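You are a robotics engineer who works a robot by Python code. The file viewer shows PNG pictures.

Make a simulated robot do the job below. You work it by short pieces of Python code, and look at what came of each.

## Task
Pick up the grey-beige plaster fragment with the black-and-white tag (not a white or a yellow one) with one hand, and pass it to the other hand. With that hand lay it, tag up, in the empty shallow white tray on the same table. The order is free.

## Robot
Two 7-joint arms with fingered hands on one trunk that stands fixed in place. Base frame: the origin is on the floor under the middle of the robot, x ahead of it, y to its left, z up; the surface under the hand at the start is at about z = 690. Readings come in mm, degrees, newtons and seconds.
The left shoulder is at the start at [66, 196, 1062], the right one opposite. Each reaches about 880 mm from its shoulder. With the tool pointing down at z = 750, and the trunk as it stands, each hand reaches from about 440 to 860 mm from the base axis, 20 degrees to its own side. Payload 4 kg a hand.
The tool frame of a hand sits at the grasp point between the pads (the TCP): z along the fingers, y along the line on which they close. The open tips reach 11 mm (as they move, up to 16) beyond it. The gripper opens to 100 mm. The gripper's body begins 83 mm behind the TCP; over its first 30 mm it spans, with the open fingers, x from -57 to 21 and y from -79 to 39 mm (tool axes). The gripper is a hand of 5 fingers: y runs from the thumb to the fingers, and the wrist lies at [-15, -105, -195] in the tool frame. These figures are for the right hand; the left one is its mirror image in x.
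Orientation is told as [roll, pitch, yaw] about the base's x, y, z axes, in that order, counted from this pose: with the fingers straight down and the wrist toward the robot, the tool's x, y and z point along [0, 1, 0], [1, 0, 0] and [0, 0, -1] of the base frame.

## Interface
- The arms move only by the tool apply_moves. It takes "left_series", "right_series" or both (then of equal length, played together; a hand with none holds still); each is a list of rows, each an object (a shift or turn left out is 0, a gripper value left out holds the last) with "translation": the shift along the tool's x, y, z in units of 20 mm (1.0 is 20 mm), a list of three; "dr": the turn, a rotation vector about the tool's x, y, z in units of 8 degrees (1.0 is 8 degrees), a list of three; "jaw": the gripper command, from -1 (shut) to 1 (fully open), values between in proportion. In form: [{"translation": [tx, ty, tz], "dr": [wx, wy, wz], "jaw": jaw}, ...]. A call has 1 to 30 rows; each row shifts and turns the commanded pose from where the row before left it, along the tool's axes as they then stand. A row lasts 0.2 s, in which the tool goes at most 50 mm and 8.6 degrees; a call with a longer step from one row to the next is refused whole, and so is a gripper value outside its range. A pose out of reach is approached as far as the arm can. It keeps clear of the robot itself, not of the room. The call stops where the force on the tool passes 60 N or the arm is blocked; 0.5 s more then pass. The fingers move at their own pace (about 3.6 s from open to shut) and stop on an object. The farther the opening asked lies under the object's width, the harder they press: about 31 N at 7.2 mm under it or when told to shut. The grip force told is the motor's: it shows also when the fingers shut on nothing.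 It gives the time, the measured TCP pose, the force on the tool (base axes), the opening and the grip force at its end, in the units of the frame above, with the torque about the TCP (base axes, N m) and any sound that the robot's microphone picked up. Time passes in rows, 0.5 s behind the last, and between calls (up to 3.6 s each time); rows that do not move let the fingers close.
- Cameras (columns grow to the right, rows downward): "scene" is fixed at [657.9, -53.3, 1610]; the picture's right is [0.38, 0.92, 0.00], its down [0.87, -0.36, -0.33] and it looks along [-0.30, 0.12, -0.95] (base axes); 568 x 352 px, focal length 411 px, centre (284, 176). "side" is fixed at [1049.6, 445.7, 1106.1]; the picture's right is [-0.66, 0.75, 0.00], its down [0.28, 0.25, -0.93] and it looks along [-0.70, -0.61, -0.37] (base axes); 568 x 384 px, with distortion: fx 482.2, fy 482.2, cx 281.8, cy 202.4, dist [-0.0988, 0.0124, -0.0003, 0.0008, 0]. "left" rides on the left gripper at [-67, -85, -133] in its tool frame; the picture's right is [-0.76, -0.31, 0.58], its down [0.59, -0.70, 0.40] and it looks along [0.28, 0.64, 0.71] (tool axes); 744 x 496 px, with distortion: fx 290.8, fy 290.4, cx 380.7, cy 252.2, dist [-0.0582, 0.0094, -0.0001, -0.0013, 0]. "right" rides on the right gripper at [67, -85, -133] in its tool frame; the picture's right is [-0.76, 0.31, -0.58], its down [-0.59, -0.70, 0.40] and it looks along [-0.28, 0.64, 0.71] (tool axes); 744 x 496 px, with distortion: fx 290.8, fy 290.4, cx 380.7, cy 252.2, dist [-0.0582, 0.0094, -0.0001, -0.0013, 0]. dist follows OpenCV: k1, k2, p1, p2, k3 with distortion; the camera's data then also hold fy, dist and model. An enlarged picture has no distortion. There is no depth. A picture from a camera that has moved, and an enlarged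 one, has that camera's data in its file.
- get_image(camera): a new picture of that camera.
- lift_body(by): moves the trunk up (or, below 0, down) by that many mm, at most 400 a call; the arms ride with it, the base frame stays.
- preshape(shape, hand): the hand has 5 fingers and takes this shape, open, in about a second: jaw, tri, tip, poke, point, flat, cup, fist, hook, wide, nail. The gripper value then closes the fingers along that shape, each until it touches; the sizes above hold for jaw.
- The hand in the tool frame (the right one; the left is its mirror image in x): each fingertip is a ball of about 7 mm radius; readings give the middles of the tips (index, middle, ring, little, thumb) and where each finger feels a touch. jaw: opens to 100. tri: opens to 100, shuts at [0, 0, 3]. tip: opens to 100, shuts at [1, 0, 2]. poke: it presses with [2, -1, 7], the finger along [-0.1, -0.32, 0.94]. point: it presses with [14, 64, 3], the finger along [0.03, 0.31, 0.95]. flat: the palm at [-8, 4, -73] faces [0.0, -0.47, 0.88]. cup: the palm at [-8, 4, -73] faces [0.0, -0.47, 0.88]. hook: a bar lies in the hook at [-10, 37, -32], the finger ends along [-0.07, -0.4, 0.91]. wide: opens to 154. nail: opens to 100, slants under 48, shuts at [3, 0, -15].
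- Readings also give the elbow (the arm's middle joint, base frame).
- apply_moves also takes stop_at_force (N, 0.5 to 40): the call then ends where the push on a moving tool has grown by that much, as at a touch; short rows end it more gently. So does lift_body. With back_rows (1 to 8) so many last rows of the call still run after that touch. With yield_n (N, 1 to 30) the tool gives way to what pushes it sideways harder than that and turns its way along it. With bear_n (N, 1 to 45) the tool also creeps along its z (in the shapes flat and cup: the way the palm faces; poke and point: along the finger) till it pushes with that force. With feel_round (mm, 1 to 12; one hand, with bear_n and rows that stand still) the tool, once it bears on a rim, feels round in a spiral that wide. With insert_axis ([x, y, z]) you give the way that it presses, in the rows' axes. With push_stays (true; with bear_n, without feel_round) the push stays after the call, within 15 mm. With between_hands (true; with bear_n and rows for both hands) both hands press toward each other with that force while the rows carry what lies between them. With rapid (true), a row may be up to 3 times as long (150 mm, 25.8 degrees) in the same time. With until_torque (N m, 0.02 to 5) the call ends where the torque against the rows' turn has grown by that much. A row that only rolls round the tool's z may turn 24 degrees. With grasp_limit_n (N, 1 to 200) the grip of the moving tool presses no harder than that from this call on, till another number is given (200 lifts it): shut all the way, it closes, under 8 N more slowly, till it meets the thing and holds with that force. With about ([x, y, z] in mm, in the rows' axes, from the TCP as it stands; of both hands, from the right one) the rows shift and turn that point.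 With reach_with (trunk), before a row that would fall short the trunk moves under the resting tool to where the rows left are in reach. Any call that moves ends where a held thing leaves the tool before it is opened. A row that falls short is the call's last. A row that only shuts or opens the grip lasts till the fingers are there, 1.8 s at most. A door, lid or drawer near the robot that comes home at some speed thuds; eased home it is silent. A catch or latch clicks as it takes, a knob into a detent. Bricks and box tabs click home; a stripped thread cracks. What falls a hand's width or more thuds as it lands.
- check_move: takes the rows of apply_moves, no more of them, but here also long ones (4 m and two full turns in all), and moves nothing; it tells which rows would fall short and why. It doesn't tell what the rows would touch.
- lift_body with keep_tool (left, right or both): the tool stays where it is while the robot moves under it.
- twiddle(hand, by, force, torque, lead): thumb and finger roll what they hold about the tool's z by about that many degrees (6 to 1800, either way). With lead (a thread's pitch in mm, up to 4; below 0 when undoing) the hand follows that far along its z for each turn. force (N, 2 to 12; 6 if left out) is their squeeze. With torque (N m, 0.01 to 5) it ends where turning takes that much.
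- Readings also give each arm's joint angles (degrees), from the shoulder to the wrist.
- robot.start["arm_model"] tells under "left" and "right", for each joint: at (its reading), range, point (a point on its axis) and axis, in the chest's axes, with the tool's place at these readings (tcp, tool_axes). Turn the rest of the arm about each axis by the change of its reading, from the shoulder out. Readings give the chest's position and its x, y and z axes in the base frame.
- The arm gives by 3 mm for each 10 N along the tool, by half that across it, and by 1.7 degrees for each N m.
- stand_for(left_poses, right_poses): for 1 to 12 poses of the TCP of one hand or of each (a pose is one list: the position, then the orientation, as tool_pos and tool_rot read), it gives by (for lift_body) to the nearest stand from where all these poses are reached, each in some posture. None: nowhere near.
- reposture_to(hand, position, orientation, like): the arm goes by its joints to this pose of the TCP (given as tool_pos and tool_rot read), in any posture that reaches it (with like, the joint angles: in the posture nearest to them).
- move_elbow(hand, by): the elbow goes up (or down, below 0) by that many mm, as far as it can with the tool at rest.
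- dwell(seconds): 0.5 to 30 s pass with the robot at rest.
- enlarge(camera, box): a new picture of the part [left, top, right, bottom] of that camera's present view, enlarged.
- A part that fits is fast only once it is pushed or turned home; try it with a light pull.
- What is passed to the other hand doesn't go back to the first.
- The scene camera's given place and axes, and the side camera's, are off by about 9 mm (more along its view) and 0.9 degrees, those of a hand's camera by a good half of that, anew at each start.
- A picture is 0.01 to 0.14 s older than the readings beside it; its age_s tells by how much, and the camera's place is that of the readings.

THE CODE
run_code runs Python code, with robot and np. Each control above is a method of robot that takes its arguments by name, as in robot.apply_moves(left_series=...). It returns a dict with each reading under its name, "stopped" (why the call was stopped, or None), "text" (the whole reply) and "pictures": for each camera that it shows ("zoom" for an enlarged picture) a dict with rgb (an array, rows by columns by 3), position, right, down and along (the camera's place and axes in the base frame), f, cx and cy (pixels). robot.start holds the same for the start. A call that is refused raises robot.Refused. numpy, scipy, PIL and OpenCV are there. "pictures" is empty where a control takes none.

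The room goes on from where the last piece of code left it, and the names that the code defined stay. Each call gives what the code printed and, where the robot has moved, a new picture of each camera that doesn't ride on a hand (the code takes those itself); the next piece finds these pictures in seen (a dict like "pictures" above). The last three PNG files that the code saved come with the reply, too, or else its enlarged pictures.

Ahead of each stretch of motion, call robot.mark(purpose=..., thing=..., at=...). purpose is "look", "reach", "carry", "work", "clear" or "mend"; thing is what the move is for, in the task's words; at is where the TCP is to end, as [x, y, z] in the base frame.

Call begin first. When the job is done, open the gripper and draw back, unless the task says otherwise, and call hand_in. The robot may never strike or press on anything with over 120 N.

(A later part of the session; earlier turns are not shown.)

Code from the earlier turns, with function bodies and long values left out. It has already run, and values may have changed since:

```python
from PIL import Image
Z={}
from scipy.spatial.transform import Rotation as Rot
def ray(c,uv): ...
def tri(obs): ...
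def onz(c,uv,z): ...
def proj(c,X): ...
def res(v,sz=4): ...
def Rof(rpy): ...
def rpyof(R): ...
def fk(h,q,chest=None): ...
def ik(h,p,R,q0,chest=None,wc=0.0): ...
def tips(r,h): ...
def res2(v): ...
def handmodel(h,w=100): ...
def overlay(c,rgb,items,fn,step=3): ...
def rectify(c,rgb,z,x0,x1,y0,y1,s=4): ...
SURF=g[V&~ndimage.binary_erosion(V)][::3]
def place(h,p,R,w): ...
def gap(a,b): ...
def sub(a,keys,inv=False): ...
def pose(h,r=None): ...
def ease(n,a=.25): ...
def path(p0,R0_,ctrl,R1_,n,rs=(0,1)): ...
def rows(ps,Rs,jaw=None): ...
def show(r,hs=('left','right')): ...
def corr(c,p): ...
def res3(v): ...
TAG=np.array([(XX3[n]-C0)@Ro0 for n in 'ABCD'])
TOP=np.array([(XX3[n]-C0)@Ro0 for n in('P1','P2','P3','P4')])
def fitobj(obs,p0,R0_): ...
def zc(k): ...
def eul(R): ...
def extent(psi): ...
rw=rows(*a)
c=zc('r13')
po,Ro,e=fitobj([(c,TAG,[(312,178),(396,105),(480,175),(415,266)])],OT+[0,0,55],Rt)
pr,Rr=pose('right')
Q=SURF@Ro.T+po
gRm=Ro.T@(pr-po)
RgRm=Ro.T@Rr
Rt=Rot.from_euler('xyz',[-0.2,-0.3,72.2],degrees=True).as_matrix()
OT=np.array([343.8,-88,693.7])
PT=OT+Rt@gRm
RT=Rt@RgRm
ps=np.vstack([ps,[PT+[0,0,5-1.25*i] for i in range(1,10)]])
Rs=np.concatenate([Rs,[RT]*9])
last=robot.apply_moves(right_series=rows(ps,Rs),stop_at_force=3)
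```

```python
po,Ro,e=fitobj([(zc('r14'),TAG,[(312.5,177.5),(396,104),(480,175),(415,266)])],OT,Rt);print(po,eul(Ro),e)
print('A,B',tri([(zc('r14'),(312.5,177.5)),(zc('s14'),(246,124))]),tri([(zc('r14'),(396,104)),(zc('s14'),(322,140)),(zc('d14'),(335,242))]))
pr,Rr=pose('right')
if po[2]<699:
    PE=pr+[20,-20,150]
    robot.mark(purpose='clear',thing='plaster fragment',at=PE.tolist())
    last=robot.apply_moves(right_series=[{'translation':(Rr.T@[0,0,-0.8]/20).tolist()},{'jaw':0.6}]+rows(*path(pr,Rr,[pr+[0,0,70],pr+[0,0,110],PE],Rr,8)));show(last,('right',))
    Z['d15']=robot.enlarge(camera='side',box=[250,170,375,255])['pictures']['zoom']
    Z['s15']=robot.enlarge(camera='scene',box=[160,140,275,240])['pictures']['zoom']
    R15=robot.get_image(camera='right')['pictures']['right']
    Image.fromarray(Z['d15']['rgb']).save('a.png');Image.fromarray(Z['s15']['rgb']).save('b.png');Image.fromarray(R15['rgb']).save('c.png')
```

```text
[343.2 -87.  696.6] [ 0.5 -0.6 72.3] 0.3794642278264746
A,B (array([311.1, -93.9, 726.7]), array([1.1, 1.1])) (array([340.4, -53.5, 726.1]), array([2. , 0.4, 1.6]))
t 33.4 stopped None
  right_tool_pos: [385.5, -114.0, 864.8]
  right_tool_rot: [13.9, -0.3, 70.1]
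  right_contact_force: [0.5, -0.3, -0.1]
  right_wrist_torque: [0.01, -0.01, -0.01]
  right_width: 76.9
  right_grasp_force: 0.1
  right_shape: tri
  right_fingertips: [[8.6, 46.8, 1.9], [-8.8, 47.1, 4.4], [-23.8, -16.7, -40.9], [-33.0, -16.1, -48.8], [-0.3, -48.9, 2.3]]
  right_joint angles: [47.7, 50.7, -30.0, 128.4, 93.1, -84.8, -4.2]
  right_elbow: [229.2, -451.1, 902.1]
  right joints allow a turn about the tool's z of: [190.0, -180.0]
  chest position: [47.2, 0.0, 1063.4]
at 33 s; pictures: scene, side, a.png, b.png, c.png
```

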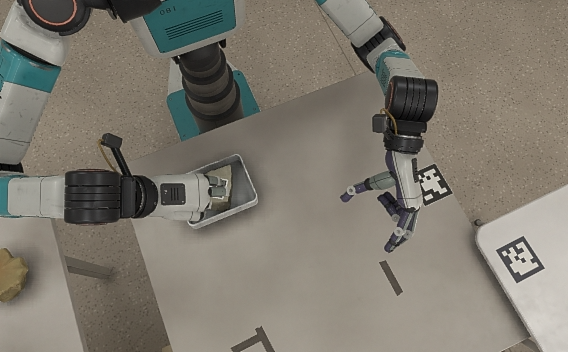

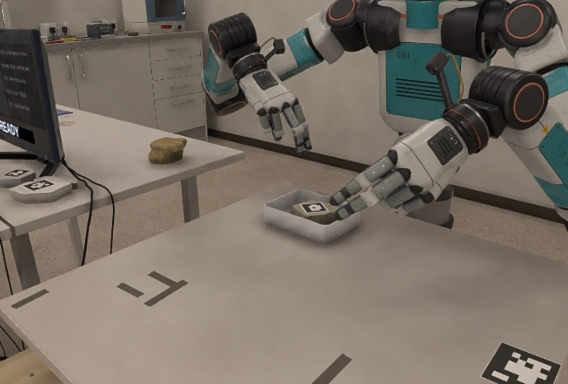

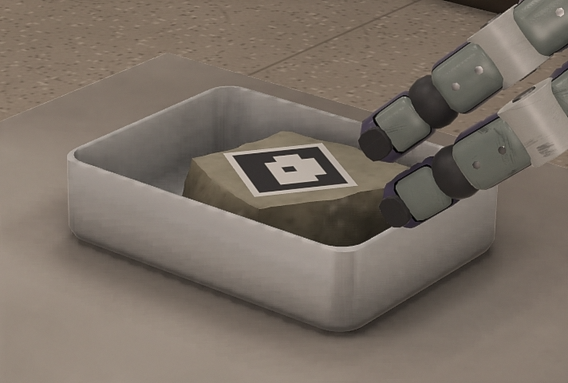

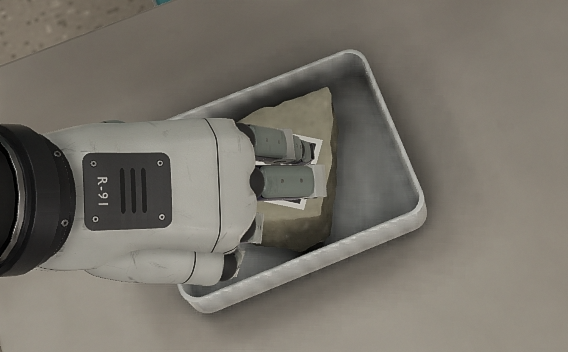

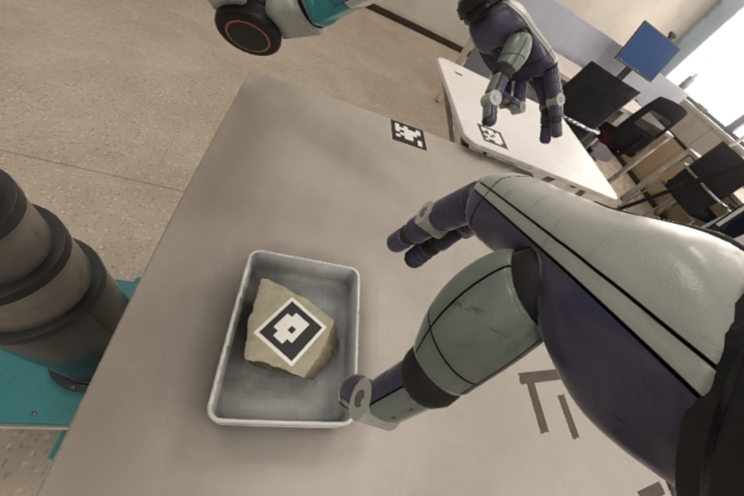

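Request:
hand_in()

```text
Handed in.
```

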